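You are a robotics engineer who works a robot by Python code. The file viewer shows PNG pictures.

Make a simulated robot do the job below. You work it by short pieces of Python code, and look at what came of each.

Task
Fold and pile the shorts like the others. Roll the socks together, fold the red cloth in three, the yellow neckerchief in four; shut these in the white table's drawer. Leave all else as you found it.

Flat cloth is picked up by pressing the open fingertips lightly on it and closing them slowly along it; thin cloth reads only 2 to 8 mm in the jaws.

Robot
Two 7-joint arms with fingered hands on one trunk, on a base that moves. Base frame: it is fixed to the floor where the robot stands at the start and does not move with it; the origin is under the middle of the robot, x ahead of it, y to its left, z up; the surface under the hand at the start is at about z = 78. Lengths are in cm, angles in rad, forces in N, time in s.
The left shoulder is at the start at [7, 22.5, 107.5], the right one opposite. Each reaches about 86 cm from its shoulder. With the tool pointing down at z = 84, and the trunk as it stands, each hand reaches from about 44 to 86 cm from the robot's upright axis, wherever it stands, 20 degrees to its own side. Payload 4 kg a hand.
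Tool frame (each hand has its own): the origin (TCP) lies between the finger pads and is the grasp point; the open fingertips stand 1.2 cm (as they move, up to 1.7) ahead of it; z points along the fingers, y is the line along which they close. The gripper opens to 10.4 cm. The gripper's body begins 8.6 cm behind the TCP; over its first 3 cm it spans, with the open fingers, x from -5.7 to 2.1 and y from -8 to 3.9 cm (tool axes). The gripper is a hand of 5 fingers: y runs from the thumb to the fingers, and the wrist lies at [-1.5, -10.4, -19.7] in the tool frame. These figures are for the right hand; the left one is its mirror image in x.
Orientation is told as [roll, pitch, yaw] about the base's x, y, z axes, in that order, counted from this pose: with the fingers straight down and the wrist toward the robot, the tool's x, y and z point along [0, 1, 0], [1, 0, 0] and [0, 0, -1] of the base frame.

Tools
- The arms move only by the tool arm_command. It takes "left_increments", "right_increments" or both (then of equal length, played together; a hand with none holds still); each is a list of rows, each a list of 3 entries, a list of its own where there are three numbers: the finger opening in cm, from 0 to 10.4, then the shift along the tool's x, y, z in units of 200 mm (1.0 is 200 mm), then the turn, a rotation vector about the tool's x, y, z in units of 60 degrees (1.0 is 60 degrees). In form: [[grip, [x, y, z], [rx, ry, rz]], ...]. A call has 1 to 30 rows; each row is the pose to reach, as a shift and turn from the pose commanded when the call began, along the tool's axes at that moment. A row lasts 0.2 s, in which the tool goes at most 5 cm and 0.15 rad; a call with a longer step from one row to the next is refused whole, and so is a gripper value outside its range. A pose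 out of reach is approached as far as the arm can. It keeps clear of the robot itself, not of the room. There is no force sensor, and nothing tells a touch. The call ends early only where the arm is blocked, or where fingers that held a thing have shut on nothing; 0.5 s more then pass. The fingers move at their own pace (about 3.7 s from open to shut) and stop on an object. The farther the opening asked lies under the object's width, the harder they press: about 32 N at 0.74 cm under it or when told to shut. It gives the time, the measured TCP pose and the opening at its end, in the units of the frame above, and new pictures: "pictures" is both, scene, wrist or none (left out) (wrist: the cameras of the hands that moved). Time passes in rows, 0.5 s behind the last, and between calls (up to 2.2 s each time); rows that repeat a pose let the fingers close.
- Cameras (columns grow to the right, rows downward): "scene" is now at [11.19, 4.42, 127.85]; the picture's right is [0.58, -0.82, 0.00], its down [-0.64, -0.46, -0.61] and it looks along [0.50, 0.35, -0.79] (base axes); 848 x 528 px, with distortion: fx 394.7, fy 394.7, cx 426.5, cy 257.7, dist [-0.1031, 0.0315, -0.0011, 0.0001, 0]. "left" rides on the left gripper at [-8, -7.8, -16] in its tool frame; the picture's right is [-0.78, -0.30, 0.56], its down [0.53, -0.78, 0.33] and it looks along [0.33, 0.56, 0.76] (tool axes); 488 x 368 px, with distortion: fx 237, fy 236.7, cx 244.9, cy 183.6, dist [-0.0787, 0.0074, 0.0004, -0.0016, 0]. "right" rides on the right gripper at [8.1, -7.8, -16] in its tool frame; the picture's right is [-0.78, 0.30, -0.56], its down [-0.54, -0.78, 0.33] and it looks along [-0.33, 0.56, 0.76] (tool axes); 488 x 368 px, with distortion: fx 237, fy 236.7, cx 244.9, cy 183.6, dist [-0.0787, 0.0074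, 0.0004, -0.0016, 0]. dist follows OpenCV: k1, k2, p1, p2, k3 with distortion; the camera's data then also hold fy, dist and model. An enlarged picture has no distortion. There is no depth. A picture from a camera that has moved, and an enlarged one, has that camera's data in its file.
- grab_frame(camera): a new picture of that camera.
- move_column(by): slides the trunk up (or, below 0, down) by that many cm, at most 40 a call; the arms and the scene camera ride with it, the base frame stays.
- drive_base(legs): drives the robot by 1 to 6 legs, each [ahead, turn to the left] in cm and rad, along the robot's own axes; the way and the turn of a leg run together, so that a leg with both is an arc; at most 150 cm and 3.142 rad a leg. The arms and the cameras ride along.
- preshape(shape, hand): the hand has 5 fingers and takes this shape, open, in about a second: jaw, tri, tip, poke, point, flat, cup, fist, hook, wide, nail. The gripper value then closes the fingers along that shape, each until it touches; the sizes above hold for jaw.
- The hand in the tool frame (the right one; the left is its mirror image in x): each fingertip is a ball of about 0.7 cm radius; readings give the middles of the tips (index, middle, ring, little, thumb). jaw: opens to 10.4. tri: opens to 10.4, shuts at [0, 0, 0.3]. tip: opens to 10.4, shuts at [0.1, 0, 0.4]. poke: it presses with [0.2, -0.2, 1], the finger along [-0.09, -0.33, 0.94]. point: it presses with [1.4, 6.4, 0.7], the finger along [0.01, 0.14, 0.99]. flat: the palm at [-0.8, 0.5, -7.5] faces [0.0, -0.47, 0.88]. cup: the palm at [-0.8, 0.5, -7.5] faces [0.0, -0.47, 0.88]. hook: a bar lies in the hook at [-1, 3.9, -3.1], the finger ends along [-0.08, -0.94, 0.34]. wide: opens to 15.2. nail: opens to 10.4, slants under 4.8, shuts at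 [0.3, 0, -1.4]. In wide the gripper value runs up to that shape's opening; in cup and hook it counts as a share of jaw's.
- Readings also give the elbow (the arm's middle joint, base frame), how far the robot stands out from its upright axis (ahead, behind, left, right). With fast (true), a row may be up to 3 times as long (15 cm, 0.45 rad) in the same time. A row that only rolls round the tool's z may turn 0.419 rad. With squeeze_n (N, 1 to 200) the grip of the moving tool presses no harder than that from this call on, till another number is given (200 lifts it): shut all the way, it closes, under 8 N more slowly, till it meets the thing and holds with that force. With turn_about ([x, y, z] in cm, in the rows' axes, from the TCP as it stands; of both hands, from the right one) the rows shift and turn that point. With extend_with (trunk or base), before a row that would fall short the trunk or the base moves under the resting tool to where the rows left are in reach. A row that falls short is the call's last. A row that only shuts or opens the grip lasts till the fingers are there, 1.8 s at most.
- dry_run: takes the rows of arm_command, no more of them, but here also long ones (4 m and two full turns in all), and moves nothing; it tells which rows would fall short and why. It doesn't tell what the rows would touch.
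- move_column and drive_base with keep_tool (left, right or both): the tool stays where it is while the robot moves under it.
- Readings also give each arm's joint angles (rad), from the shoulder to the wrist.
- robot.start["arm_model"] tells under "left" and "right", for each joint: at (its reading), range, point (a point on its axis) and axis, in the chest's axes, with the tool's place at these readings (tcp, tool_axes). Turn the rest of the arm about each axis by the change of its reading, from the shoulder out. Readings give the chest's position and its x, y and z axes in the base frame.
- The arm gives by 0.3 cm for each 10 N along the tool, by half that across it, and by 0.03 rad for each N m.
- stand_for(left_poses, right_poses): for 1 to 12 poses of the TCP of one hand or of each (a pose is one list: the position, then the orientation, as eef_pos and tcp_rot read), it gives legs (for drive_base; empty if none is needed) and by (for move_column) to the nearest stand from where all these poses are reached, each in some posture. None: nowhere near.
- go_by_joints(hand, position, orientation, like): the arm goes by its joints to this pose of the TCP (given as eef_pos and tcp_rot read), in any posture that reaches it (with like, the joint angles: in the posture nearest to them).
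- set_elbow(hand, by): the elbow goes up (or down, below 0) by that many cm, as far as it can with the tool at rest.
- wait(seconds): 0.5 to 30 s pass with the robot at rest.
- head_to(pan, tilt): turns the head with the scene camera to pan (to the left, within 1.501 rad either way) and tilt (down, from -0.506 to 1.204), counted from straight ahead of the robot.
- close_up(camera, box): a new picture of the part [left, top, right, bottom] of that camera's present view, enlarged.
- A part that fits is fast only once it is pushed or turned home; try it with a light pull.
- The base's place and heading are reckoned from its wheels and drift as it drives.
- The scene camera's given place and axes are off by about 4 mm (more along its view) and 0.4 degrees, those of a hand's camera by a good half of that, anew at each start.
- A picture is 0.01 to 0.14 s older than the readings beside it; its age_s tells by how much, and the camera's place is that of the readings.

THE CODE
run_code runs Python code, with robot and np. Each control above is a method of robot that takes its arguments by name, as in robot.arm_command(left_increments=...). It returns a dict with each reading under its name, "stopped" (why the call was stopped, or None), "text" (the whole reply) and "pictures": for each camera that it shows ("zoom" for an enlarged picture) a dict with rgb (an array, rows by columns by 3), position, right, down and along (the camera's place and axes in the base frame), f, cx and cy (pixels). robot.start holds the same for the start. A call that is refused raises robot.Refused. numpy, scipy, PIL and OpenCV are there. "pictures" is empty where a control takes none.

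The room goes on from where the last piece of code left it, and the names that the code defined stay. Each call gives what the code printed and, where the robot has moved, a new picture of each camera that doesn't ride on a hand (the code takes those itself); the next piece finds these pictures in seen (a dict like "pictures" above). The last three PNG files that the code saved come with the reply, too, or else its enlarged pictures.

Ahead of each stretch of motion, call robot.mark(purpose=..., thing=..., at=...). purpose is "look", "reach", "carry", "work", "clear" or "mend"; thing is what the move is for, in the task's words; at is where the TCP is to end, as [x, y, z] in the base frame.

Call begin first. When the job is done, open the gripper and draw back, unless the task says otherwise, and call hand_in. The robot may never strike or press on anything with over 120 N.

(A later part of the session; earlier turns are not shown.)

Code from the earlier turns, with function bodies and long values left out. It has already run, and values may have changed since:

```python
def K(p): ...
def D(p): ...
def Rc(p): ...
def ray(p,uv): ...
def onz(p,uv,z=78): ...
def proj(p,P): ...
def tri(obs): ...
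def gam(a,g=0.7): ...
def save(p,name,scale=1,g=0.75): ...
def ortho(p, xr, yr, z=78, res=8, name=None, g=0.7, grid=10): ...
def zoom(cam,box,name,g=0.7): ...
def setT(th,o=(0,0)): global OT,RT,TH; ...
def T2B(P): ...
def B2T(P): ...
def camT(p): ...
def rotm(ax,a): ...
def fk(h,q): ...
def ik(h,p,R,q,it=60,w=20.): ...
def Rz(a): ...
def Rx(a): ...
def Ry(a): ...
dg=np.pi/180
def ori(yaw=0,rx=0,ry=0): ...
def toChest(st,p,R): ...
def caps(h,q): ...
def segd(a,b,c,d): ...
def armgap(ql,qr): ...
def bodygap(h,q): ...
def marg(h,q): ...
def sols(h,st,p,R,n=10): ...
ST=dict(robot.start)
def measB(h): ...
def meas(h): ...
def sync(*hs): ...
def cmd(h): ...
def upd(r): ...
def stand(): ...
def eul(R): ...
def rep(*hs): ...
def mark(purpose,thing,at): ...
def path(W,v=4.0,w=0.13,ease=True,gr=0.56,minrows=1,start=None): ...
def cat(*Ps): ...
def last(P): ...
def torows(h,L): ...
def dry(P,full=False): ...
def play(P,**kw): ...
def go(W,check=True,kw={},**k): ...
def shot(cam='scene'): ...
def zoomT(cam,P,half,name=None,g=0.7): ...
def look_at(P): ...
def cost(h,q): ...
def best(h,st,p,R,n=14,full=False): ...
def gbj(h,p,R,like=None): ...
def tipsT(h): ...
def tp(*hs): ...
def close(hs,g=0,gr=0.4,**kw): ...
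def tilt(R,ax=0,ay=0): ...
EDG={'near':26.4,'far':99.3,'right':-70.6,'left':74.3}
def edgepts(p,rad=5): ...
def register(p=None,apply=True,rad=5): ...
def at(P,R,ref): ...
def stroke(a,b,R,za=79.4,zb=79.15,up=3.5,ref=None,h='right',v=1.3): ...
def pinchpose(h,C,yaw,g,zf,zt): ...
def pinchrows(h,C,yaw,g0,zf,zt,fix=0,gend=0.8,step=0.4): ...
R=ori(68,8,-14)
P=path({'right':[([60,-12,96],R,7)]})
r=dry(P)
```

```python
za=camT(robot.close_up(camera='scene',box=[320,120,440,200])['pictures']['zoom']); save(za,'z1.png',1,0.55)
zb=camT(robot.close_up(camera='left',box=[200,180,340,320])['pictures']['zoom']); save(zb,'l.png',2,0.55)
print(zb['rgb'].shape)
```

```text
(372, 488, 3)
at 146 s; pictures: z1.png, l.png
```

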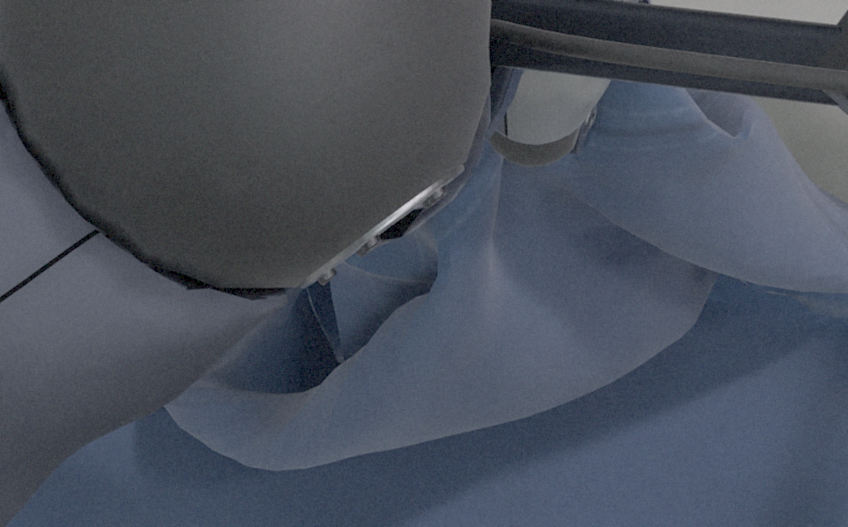

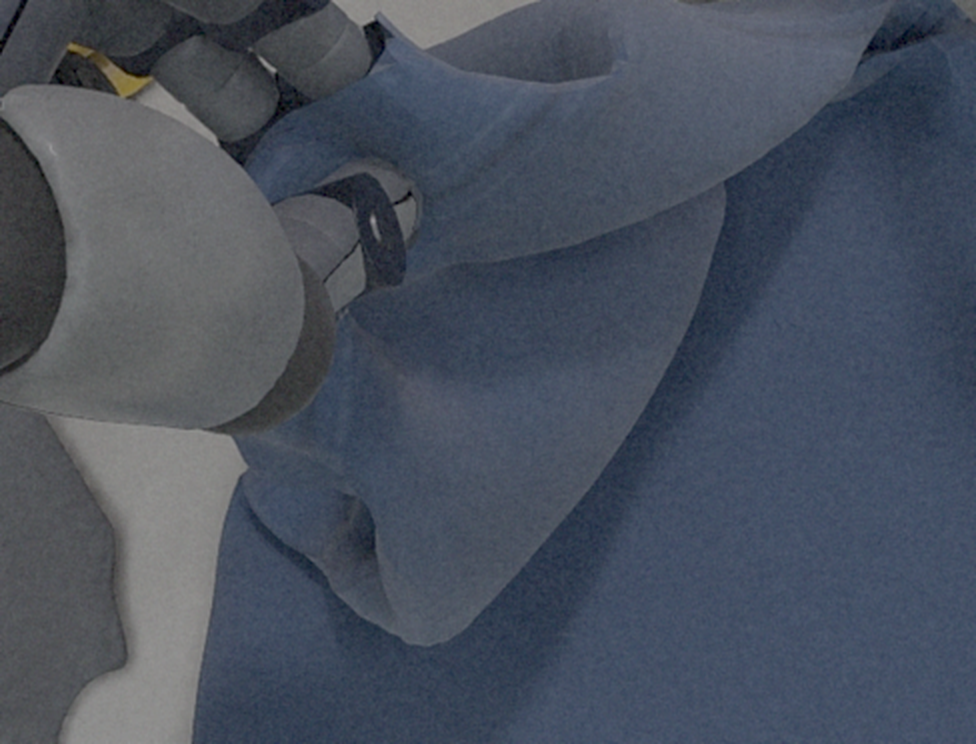

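```python
mark('work','shorts',[32.5,8.3,82.3])
W={'left':[([37.5,9.5,90.5],ori(-10,0,-28)),([32.5,8.3,82.5],ori(-15,0,-45))],'right':[([53,-15,96],ori(80,10,-6)),([44,-17,95],ori(90,12,0))]}
P=path(W,v=2); r=dry(P)
if 'every row' in r['text']:
    play(P); rep(); pr=shot('right'); save(pr,'r.png',2,0.8); save(shot('left'),'l.png',2,0.6); zoomT('scene',[45,10,80],120,'z1.png',0.6)
```

```text
dry(11 rows): every row is in reach
left fingertips at the last pose, as now bent (base frame): [[29.8, 17.1, 82.9], [29.5, 18.9, 83.2], [28.7, 20.6, 83.3], [27.8, 21.7, 84.6], [28.7, 17.8, 82.9]]
right fingertips at the last pose, as now bent (base frame): [[45.3, 0.8, 95.5], [46.9, 1.4, 95.6], [48.5, 1.9, 96.0], [50.0, 2.2, 97.3], [48.3, -6.9, 93.9]]
left at [32.44  8.26 82.48] yaw,rx,ry [-15.2  -0.  -45.1] err [-0.06 -0.04 -0.02] 0.004 gap 0.27 q [0.18, 0.67, -1.04, 2.13, -0.87, -0.94, 1.23]
right at [ 43.95 -16.95  95.05] yaw,rx,ry [90.2 11.9 -0.1] err [-0.05  0.05  0.05] 0.004 gap 7.1 q [1.18, 0.74, -1.05, 1.33, 1.97, -1.31, -1.09]
stand (np.float64(-14.69), np.float64(-2.66), np.float64(2.27), np.float64(116.62)) t 148.8
at 149 s; pictures: scene, r.png, l.png, z1.png
```

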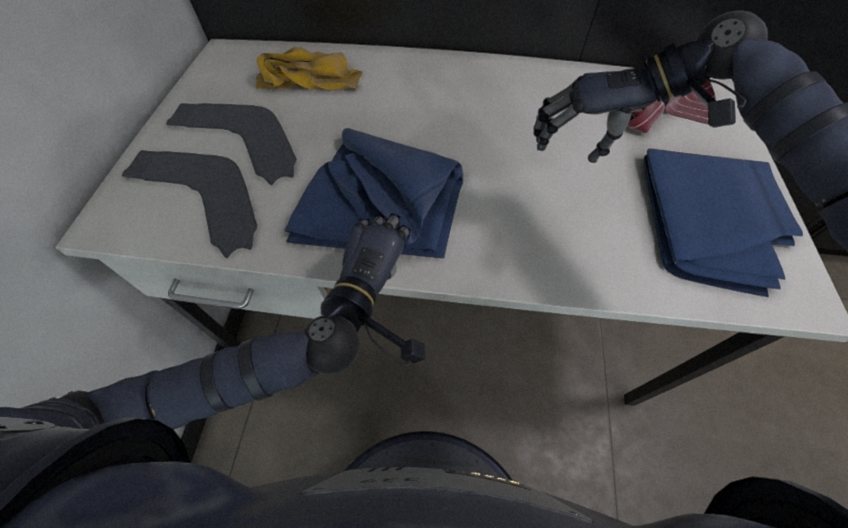

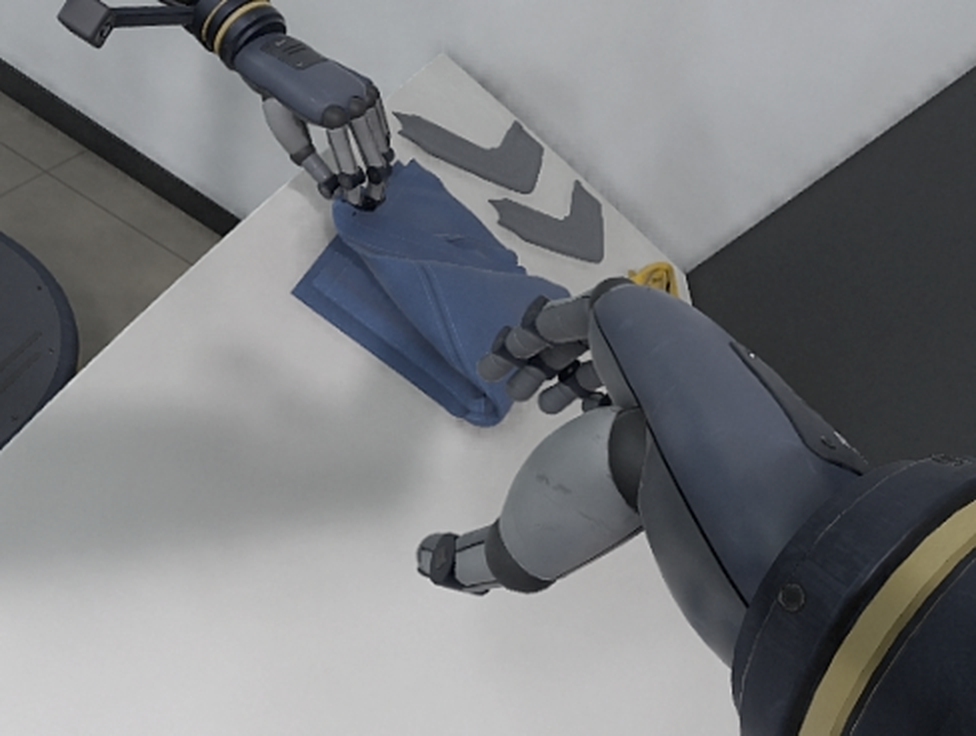

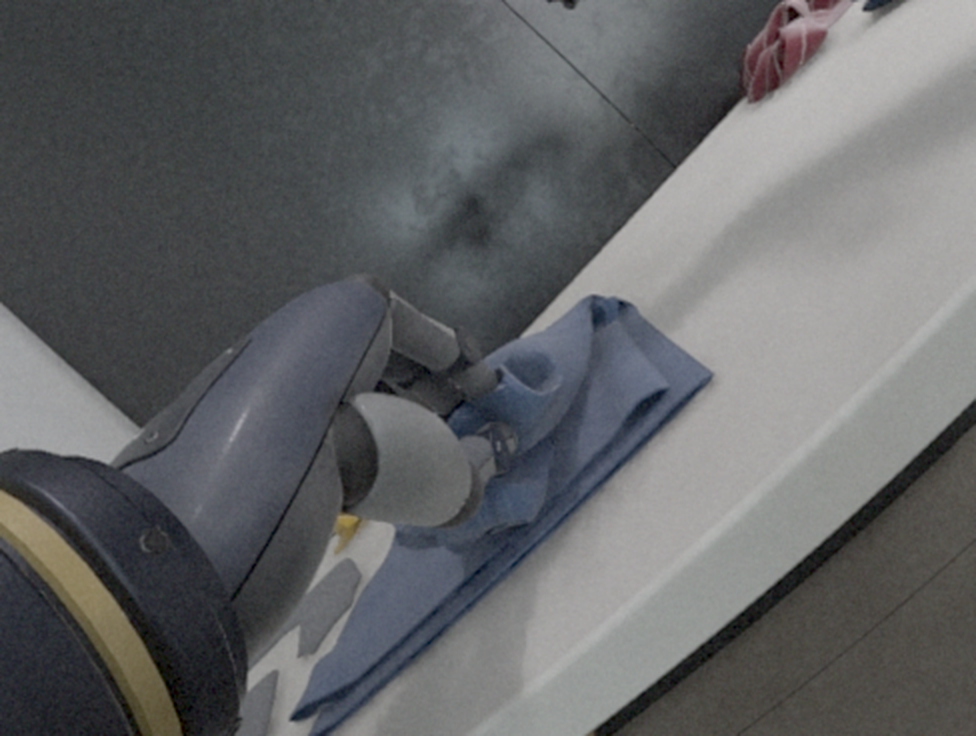

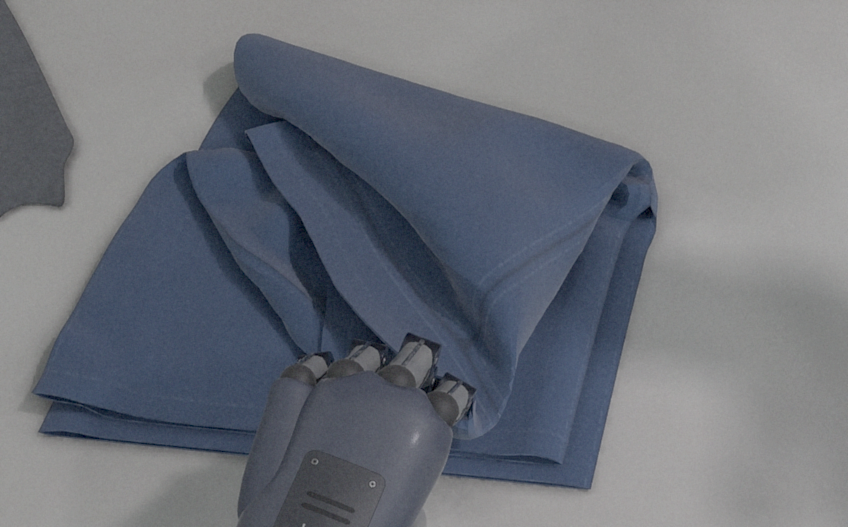

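```python
mark('clear','shorts',[36,24,97])
P=path({'left':[([32.2,8.3,82.5],None,3.0),([28.5,9.5,86],ori(-15,0,-40),5),([36,26,96],ori(-35,0,-8),6)]}); r=dry(P)
if 'every row' in r['text']:
    play(P); rep(); pr=shot('right'); pl=shot('left'); zl=zoomT('left',[44,10,80],130,'l.png',0.6); pz=zoomT('scene',[45,10,80],110,'z1.png',0.6)
    ortho(pz,(22,70),(-10,35),z=80,name='o0.png',res=18,grid=5,g=0.6)
```

```text
dry(19 rows): every row is in reach
left fingertips at the last pose, as now bent (base frame): [[27.6, 34.6, 95.7], [28.0, 36.4, 95.9], [27.9, 38.3, 96.2], [28.4, 39.6, 97.7], [26.9, 35.6, 96.3]]
left at [35.96 26.01 96.02] yaw,rx,ry [-35.1  -0.2  -8.1] err [-0.04  0.01  0.02] 0.004 gap 5.93 q [0.91, 1.24, -0.87, 2.05, 1.29, -0.97, 0.08]
right at [ 43.94 -16.94  95.07] yaw,rx,ry [90.2 11.9 -0.1] err [-0.06  0.06  0.07] 0.004 gap 7.1 q [1.18, 0.74, -1.05, 1.33, 1.97, -1.31, -1.09]
stand (np.float64(-14.71), np.float64(-2.67), np.float64(2.28), np.float64(116.6)) t 154.2
at 154 s; pictures: scene, l.png, z1.png, o0.png
```

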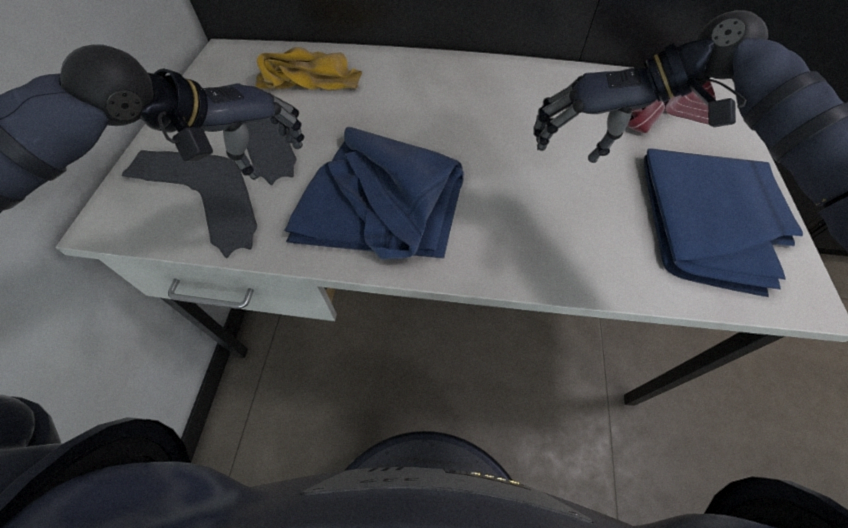

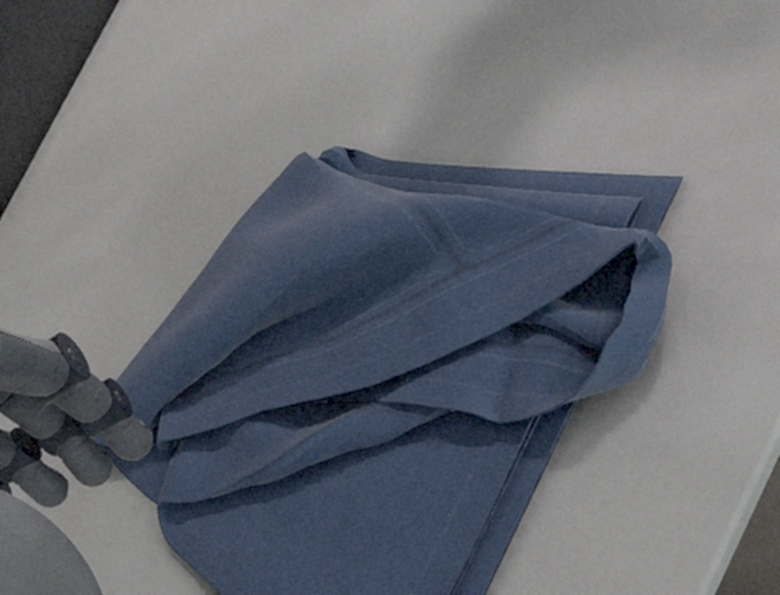

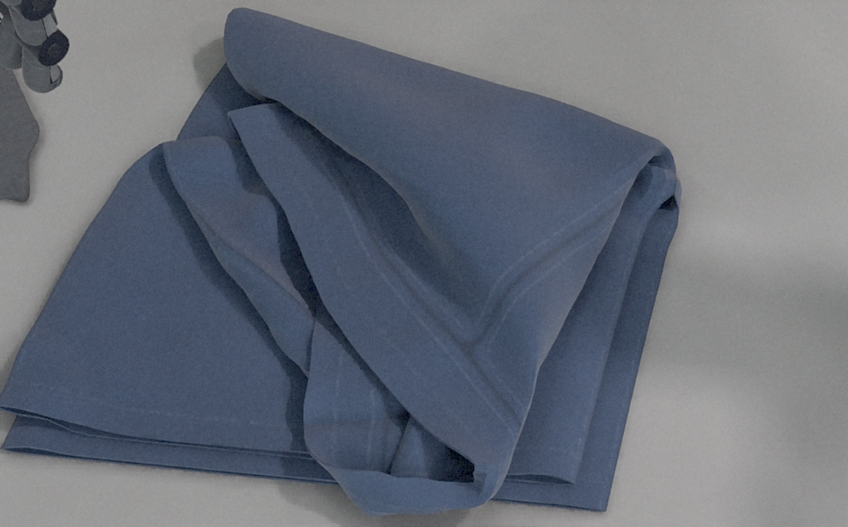

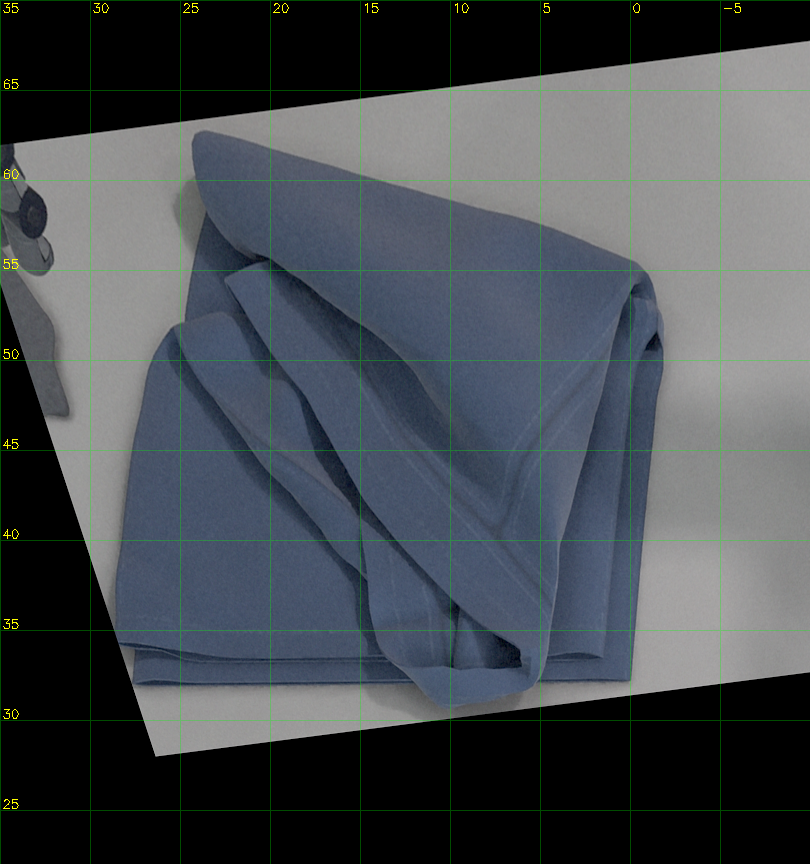

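```python
zr=zoomT('right',[40,10,80],60,'r.png',0.65)
mark('mend','shorts',[39,15,80.5])
P=path({'left':[([39,17,88],ori(-55),5)]}); r=dry(P)
if 'every row' in r['text']:
    play(P); rep('left'); zl2=zoomT('left',[41,12,80],90,'l.png',0.55); ortho(zl2,(22,62),(-5,32),z=80.5,name='o0.png',res=22,grid=5,g=0.55)
```

```text
dry(6 rows): every row is in reach
left fingertips at the last pose, as now bent (base frame): [[34.8, 25.3, 87.7], [35.8, 26.7, 87.7], [36.9, 28.0, 88.1], [37.9, 29.0, 89.3], [29.2, 30.4, 87.8]]
left at [38.9  16.95 88.01] yaw,rx,ry [-55.2   0.3  -0.3] err [-0.1  -0.05  0.01] 0.008 gap 5.03 q [0.96, 0.87, -1.02, 1.75, 1.38, -1.07, -0.29]
stand (np.float64(-14.7), np.float64(-2.68), np.float64(2.27), np.float64(116.62)) t 155.7
at 156 s; pictures: scene, r.png, l.png, o0.png
```

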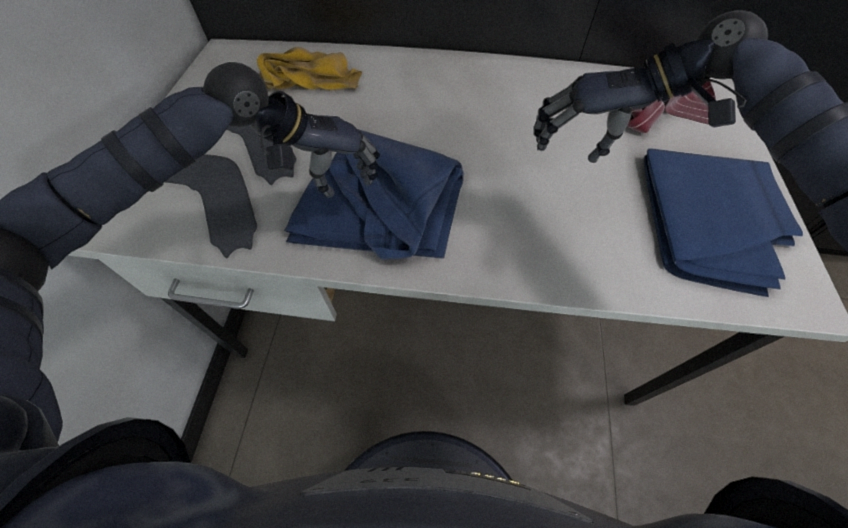

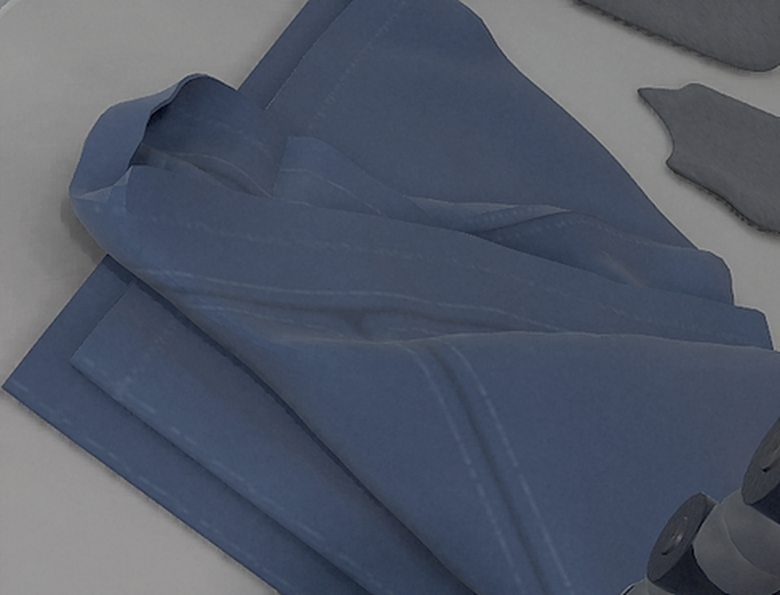

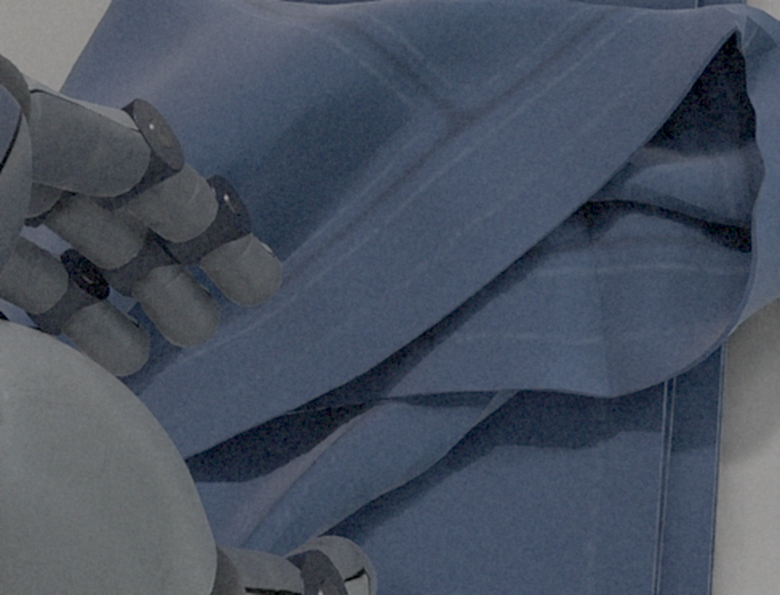

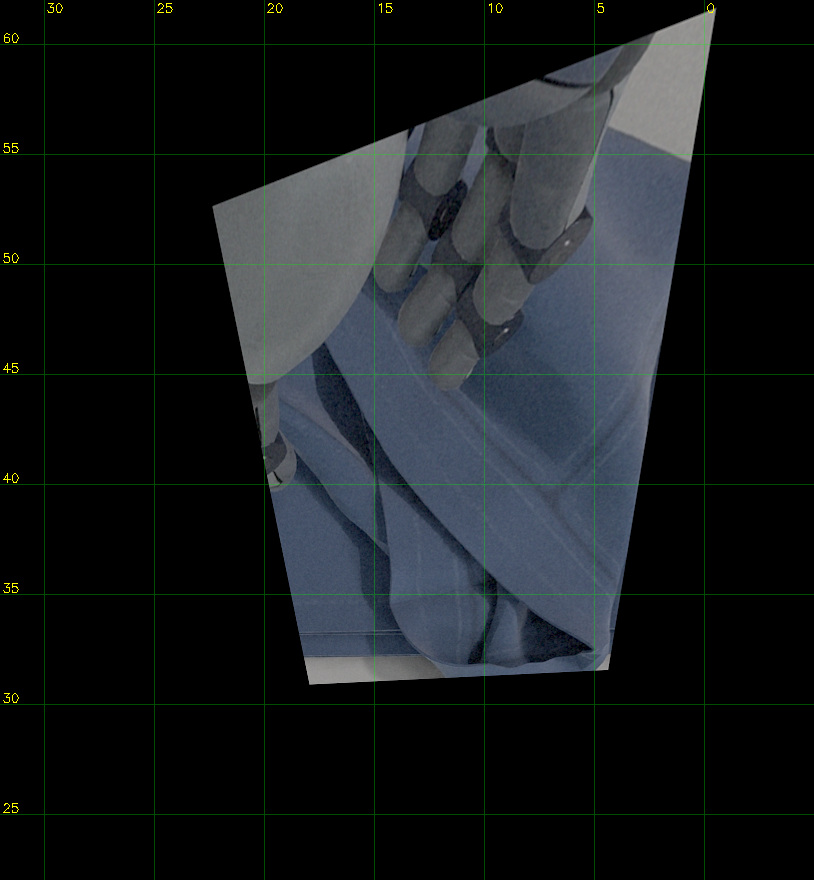

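```python
def both(st,L,Rr):
    a=best('left',st,*L,n=6,full=True); b=best('right',st,*Rr,n=6,full=True)
    if a is None or b is None: return ('L' if a is None else '-')+('R' if b is None else '-')
    return (round(float(min(marg('left',a),marg('right',b))),2),round(float(armgap(a,b)),1),round(float(min(bodygap('left',a),bodygap('right',b))),1))
for st in [(-14.7,-2.7,18,105),(-22,-3,17,105),(-28,-3,16,105),(-22,-3,17,98),(-28,-3,16,98),(-28,-3,16,112)]:
    print(st,'grasp90',both(st,([24.6,24,78],ori(0,-20,-90)),([24.6,4.5,78],ori(0,20,-90))),
      'grasp75',both(st,([24.6,24,78],ori(0,-20,-75)),([24.6,4.5,78],ori(0,20,-75))),
      'drag',both(st,([40.5,23,79.4],ori(-30)),([40.5,2.8,79.4],ori(30))),
      'hang',both(st[:3]+(120,),([56,24,129],ori(0,-20,-70)),([56,4.5,129],ori(0,20,-70))),
      'land',both(st[:3]+(116,),([49,24,82],ori(0,-20,0)),([49,4.5,82],ori(0,20,0))))
```

```text
(-14.7, -2.7, 18, 105) grasp90 (0.37, 9.2, 4.1) grasp75 (0.35, 9.2, 1.9) drag (0.53, 8.0, 28.4) hang (0.61, 9.2, 26.2) land (0.6, 9.2, 19.8)
(-22, -3, 17, 105) grasp90 (0.51, 9.2, 11.4) grasp75 (0.52, 9.2, 9.1) drag (0.51, 8.0, 28.5) hang (0.54, 9.2, 27.9) land (0.35, 9.2, 24.8)
(-28, -3, 16, 105) grasp90 (0.23, 9.2, 4.5) grasp75 (0.37, 9.2, 6.7) drag (0.54, 8.0, 28.1) hang (0.09, 9.2, 26.0) land L-
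(-22, -3, 17, 98) grasp90 (0.52, 9.2, 11.2) grasp75 (0.37, 9.2, 4.4) drag (0.56, 8.0, 29.6) hang (0.59, 9.2, 27.9) land (0.35, 9.2, 24.8)
(-28, -3, 16, 98) grasp90 (0.65, 9.2, 17.1) grasp75 (0.19, 9.2, 2.7) drag (0.51, 8.0, 29.1) hang (0.09, 9.2, 26.0) land L-
(-28, -3, 16, 112) grasp90 (0.58, 9.2, 16.2) grasp75 (0.35, 9.2, 6.6) drag (0.51, 8.0, 27.0) hang (0.09, 9.2, 26.0) land L-
at 156 s; pictures: none, as the robot has not moved
```

```python
mark('mend','shorts',[40.5,23,79.4])
r=upd(robot.drive_base(legs=[[-6,15*dg]])); sync(); EDG['near']=26.1; look_at([42,12,78]); sync(); register(); rep()
W={'left':[([39,24,86],ori(-35),3.0),([40.5,23.3,82],ori(-30),2.0)],'right':[([41,-1,89],ori(50),4.0),([40.5,2.6,83],ori(30),2.0)]}
P=path(W); r=dry(P)
if 'every row' in r['text']:
    play(P); rep(); zoomT('scene',[42,12,80],120,'z1.png',0.6); zoomT('right',[40,3,80],120,'r.png',0.65)
```

```text
reg dX,dY,deg [ 0.42 -1.19] 1.03 {'near': (33, -0.29), 'far': (47, 0.22), 'right': (3, 0.2), 'left': (27, -0.05)}
left at [25.9  28.56 88.09] yaw,rx,ry [-39.2   0.1   0.1] err [0. 0. 0.] 0.0 gap 5.03 q [0.97, 0.87, -1.02, 1.75, 1.38, -1.07, -0.29]
right at [39.99 -2.8  95.06] yaw,rx,ry [106.3  11.5   3.2] err [0. 0. 0.] 0.0 gap 7.1 q [1.18, 0.74, -1.05, 1.33, 1.97, -1.31, -1.09]
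stand (np.float64(-20.35), np.float64(-4.93), np.float64(18.05), np.float64(116.62)) t 158.5
dry(14 rows): every row is in reach
left fingertips at the last pose, as now bent (base frame): [[34.9, 33.2, 81.6], [35.3, 34.9, 81.6], [35.8, 36.5, 82.0], [36.3, 37.8, 83.2], [28.7, 35.4, 81.7]]
right fingertips at the last pose, as now bent (base frame): [[40.1, 18.1, 82.6], [41.4, 17.0, 82.6], [42.7, 15.9, 83.0], [43.9, 14.9, 84.3], [34.8, 11.6, 82.7]]
left at [40.46 23.27 82.03] yaw,rx,ry [-29.8  -0.1   0.2] err [-0.04 -0.03  0.03] 0.005 gap 1.79 q [1.06, 0.39, -1.09, 1.14, 1.19, -0.97, -0.26]
right at [40.5   2.59 82.95] yaw,rx,ry [30.3  0.1  0.2] err [ 0.   -0.01 -0.05] 0.006 gap 2.03 q [1.09, 0.63, -1.33, 1.66, 0.7, -1.11, 0.9]
stand (np.float64(-20.34), np.float64(-4.94), np.float64(18.05), np.float64(116.62)) t 161.8
at 162 s; pictures: scene, z1.png, r.png
```

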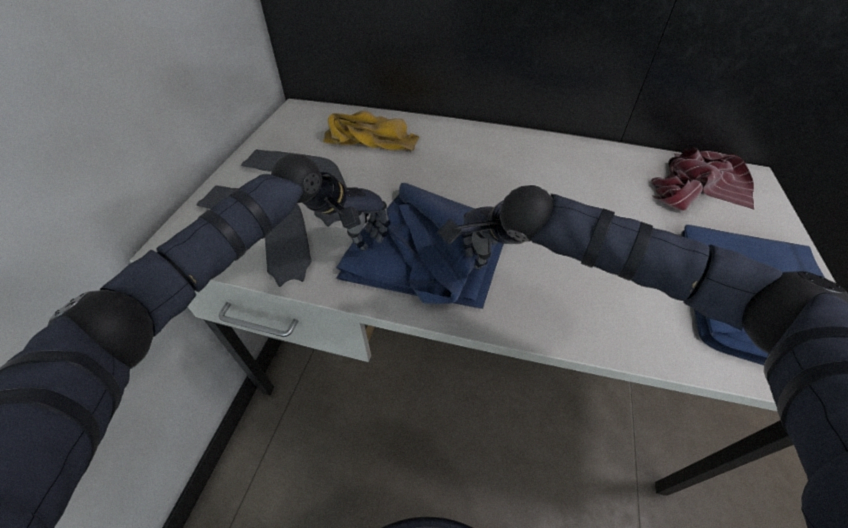

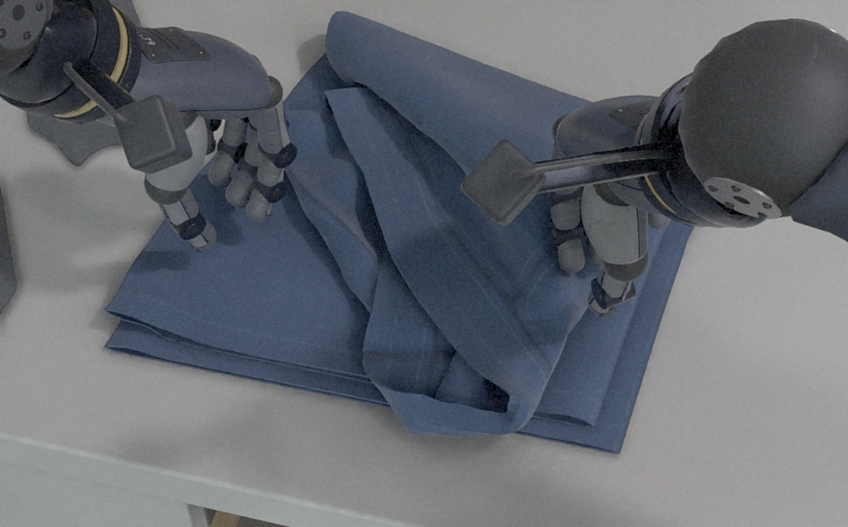

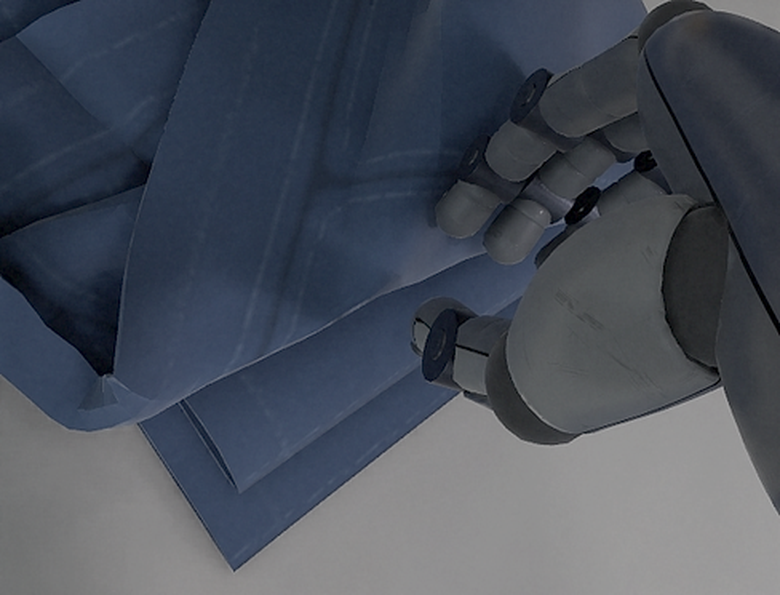

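```python
go({'left':[([41.7,24.2,79.4],)],'right':[([41.5,1.6,79.45],)]},v=1.5); rep()
go({'left':[([30.4,24.2,79.4],)],'right':[([30.2,1.6,79.45],)]},v=1.3); rep()
zoomT('scene',[34,12,80],140,'z1.png',0.6); save(shot('right'),'r.png',2,0.7);save(shot('left'),'l.png',2,0.6)
```

```text
left at [41.66 24.13 79.61] yaw,rx,ry [-30.   -0.1   0.1] err [-0.04 -0.07  0.21] 0.003 gap 2.03 q [1.04, 0.34, -1.08, 1.0, 1.23, -0.92, -0.37]
right at [41.46  1.59 79.64] yaw,rx,ry [29.9 -0.  -0.2] err [-0.04 -0.01  0.19] 0.003 gap 1.99 q [1.04, 0.63, -1.34, 1.6, 0.65, -1.03, 0.89]
stand (np.float64(-20.44), np.float64(-4.96), np.float64(18.05), np.float64(116.63)) t 163.3
left at [30.41 24.14 79.57] yaw,rx,ry [-29.8  -0.1   0.1] err [ 0.01 -0.06  0.17] 0.003 gap 1.4 q [0.88, 0.67, -1.11, 1.59, 1.09, -0.93, -0.05]
right at [30.26  1.59 79.64] yaw,rx,ry [29.7  0.  -0.3] err [ 0.06 -0.01  0.19] 0.006 gap 2.03 q [0.93, 0.69, -1.37, 1.98, 0.45, -1.25, 1.14]
stand (np.float64(-20.4), np.float64(-4.94), np.float64(18.05), np.float64(116.59)) t 165.8
at 166 s; pictures: scene, z1.png, r.png, l.png
```

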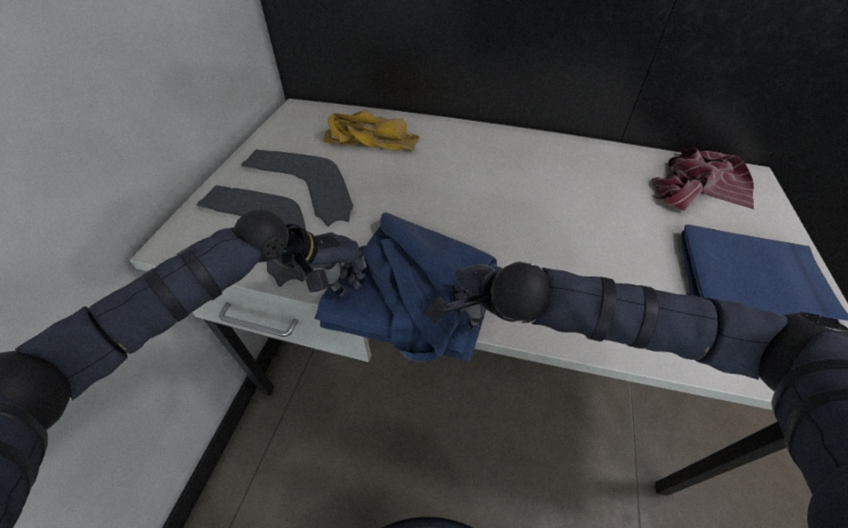

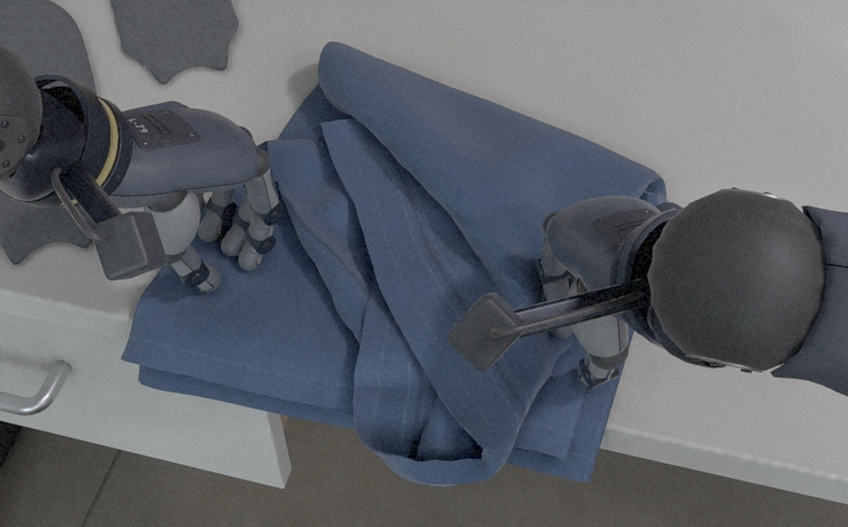

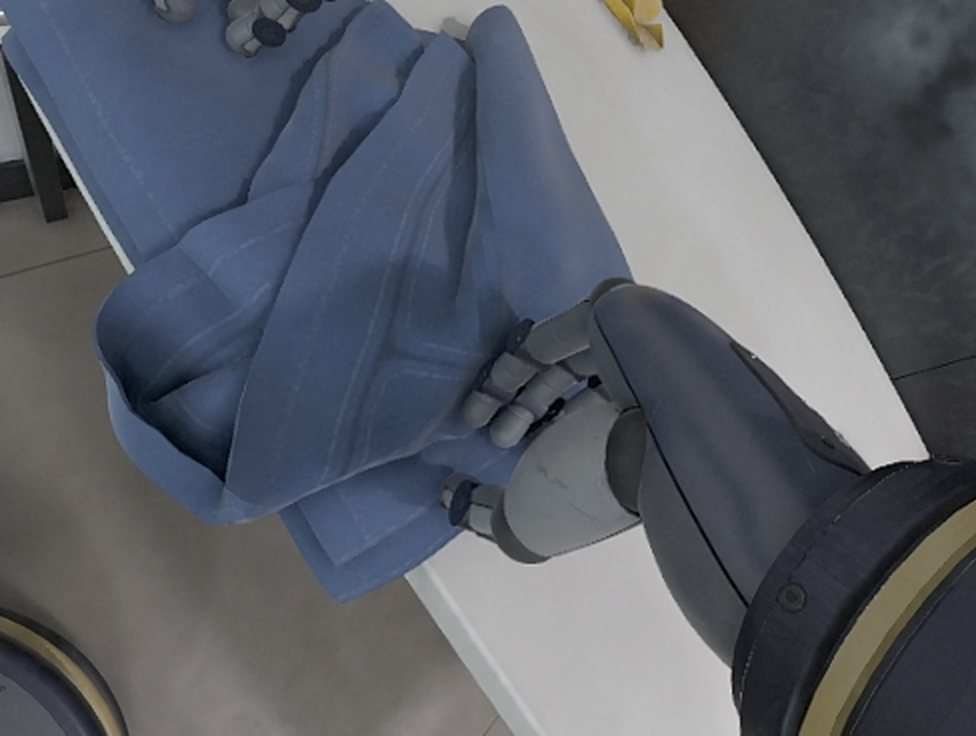

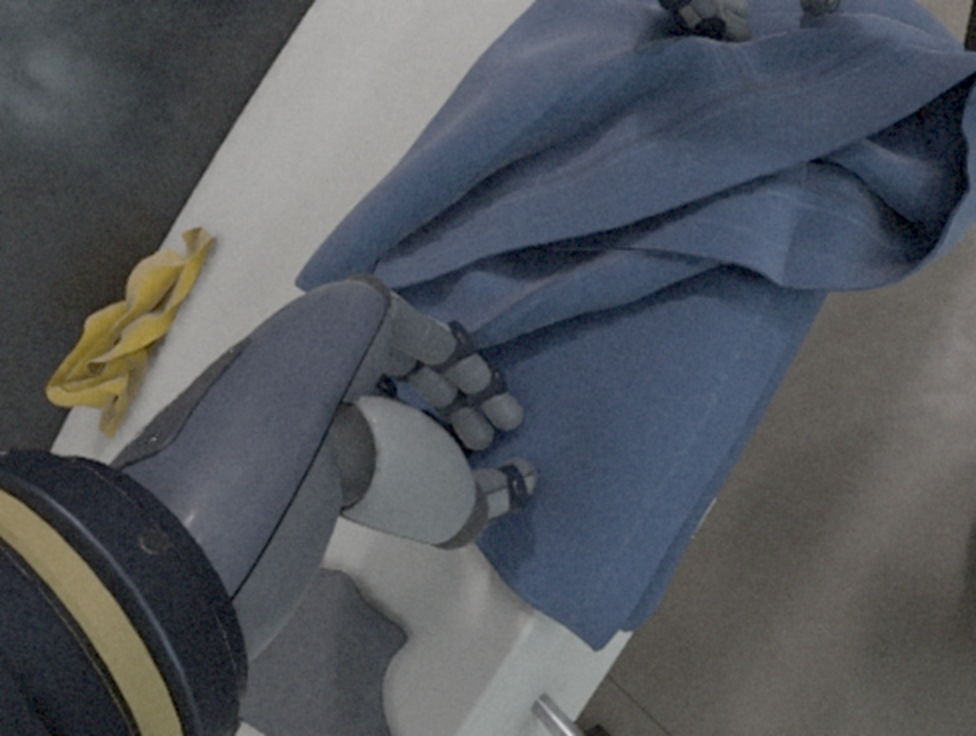

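```python
zs=zoomT('scene',[34,12,80],140); pr=shot('right'); pl=shot('left')
print('bot in',tri([(zs,(589,482)),(pr,(342/2,602/2))]))
print('top in',tri([(zs,(570,458)),(pr,(337/2,566/2))]))
print('top out',tri([(zs,(122,358)),(pl,(598/2,650/2))]))
print('loop',tri([(zs,(483,459)),(pr,(224/2,484/2))]))
print('edge r',onz(pr,[(425/2,568/2),(545/2,730/2)],78),'edge l',onz(pl,[(530/2,615/2),(440/2,730/2)],78))
print('edge s',onz(zs,[(620,428),(840,472),(10,290)],78))
ortho(pr,(15,45),(-10,20),z=78.2,name='o0.png',res=22,grid=5);ortho(pl,(15,45),(10,40),z=78.2,name='o1.png',res=22,grid=5);
```

```text
bot in (array([23.52534315, -0.22554593, 76.98283733]), [0.29, 0.29])
top in (array([23.72454776,  1.14306409, 78.65015528]), [0.41, 0.41])
top out (array([23.2210228 , 27.34442629, 79.21292732]), [0.09, 0.09])
loop (array([21.63526865,  5.4312984 , 80.65706169]), [0.19, 0.19])
edge r [[26.24653203 -0.82168943 78.        ]
 [26.67675685 -9.30483283 78.        ]] edge l [[26.25484648 28.59388576 78.        ]
 [26.69091011 34.76008522 78.        ]]
edge s [[ 26.98460798  -1.52571447  78.        ]
 [ 27.46196861 -13.79938001  78.        ]
 [ 26.60717573  37.04571721  78.        ]]
at 166 s; pictures: o0.png, o1.png
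```

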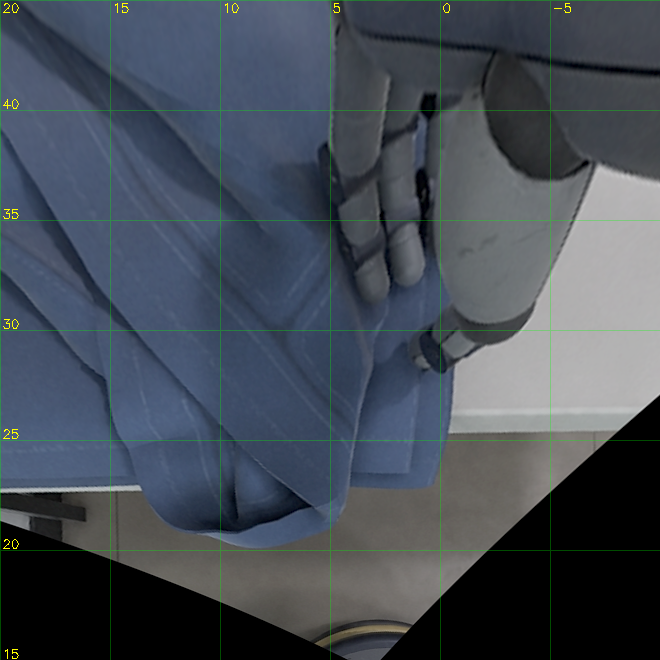

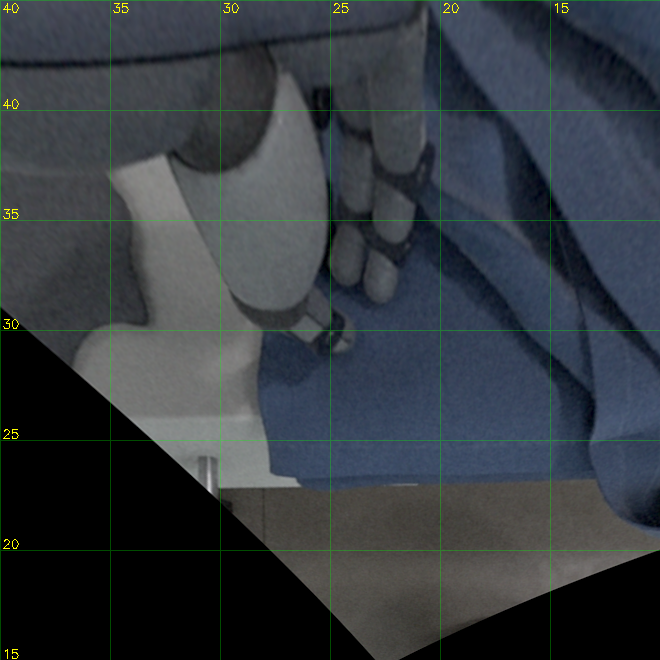

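```python
go({'left':[([29.1,24.2,79.4],)],'right':[([28.9,1.6,79.45],)]},v=0.8,ease=False)
mark('reach','shorts',[24.7,25,78])
RL=ori(0,-20,-85);RR=ori(0,20,-85)
W={'left':[([28.5,24.5,83],None,2.5),([20,26,83.5],ori(-10,-12,-45),4.5),([17,27,78.3],RL,5.5)],
   'right':[([28.3,1.3,83.5],None,2.5),([20,0.5,83.5],ori(10,12,-45),4.5),([17,0.0,78.3],RR,5.5)]}
P=path(W); r=dry(cat(P,path({'left':[([24.7,25,78],)],'right':[([24.7,2.6,78],)]},start=last(P))))
```

```text
dry(23 rows): every row is in reach
left fingertips at the last pose, as now bent (base frame): [[16.8, 31.2, 79.5], [16.9, 32.9, 79.4], [16.5, 34.6, 78.8], [15.4, 36.1, 79.1], [16.5, 31.8, 76.7]]
right fingertips at the last pose, as now bent (base frame): [[22.7, 11.1, 79.7], [23.7, 9.7, 79.6], [24.3, 8.2, 79.6], [24.3, 6.2, 79.9], [22.7, 10.4, 76.2]]
at 168 s; pictures: scene
```

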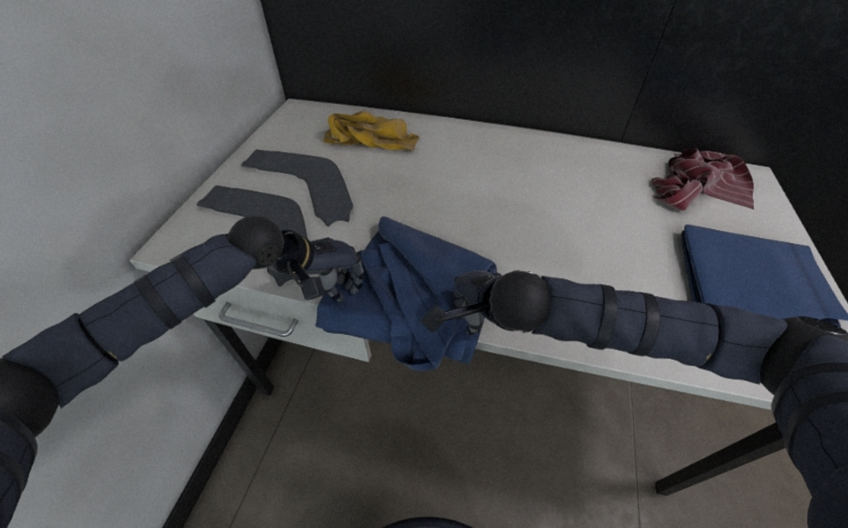

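```python
play(P); rep(); print(B2T(ST['left_elbow']),B2T(ST['right_elbow']))
pr=shot('right');pl=shot('left'); save(pr,'r.png',2,0.7);save(pl,'l.png',2,0.6); zs=zoomT('scene',[24,12,78],140,'z1.png',0.6)
```

```text
left at [16.98 26.96 78.3 ] yaw,rx,ry [  0.1 -19.9 -84.9] err [-0.02 -0.04  0.  ] 0.002 gap 5.34 q [-0.14, 0.48, -0.38, 1.3, 0.08, 1.18, 0.42]
right at [ 1.693e+01 -2.000e-02  7.831e+01] yaw,rx,ry [ -0.2  20.2 -84.9] err [-0.07 -0.02  0.01] 0.006 gap 5.38 q [0.23, 0.44, -1.62, 1.48, -1.86, -1.77, 2.1]
stand (np.float64(-20.35), np.float64(-4.95), np.float64(18.05), np.float64(116.63)) t 173.7
[-27.29299967  31.99628289  87.11      ] [  3.70101394 -33.50655003  86.7       ]
at 174 s; pictures: scene, r.png, l.png, z1.png
```

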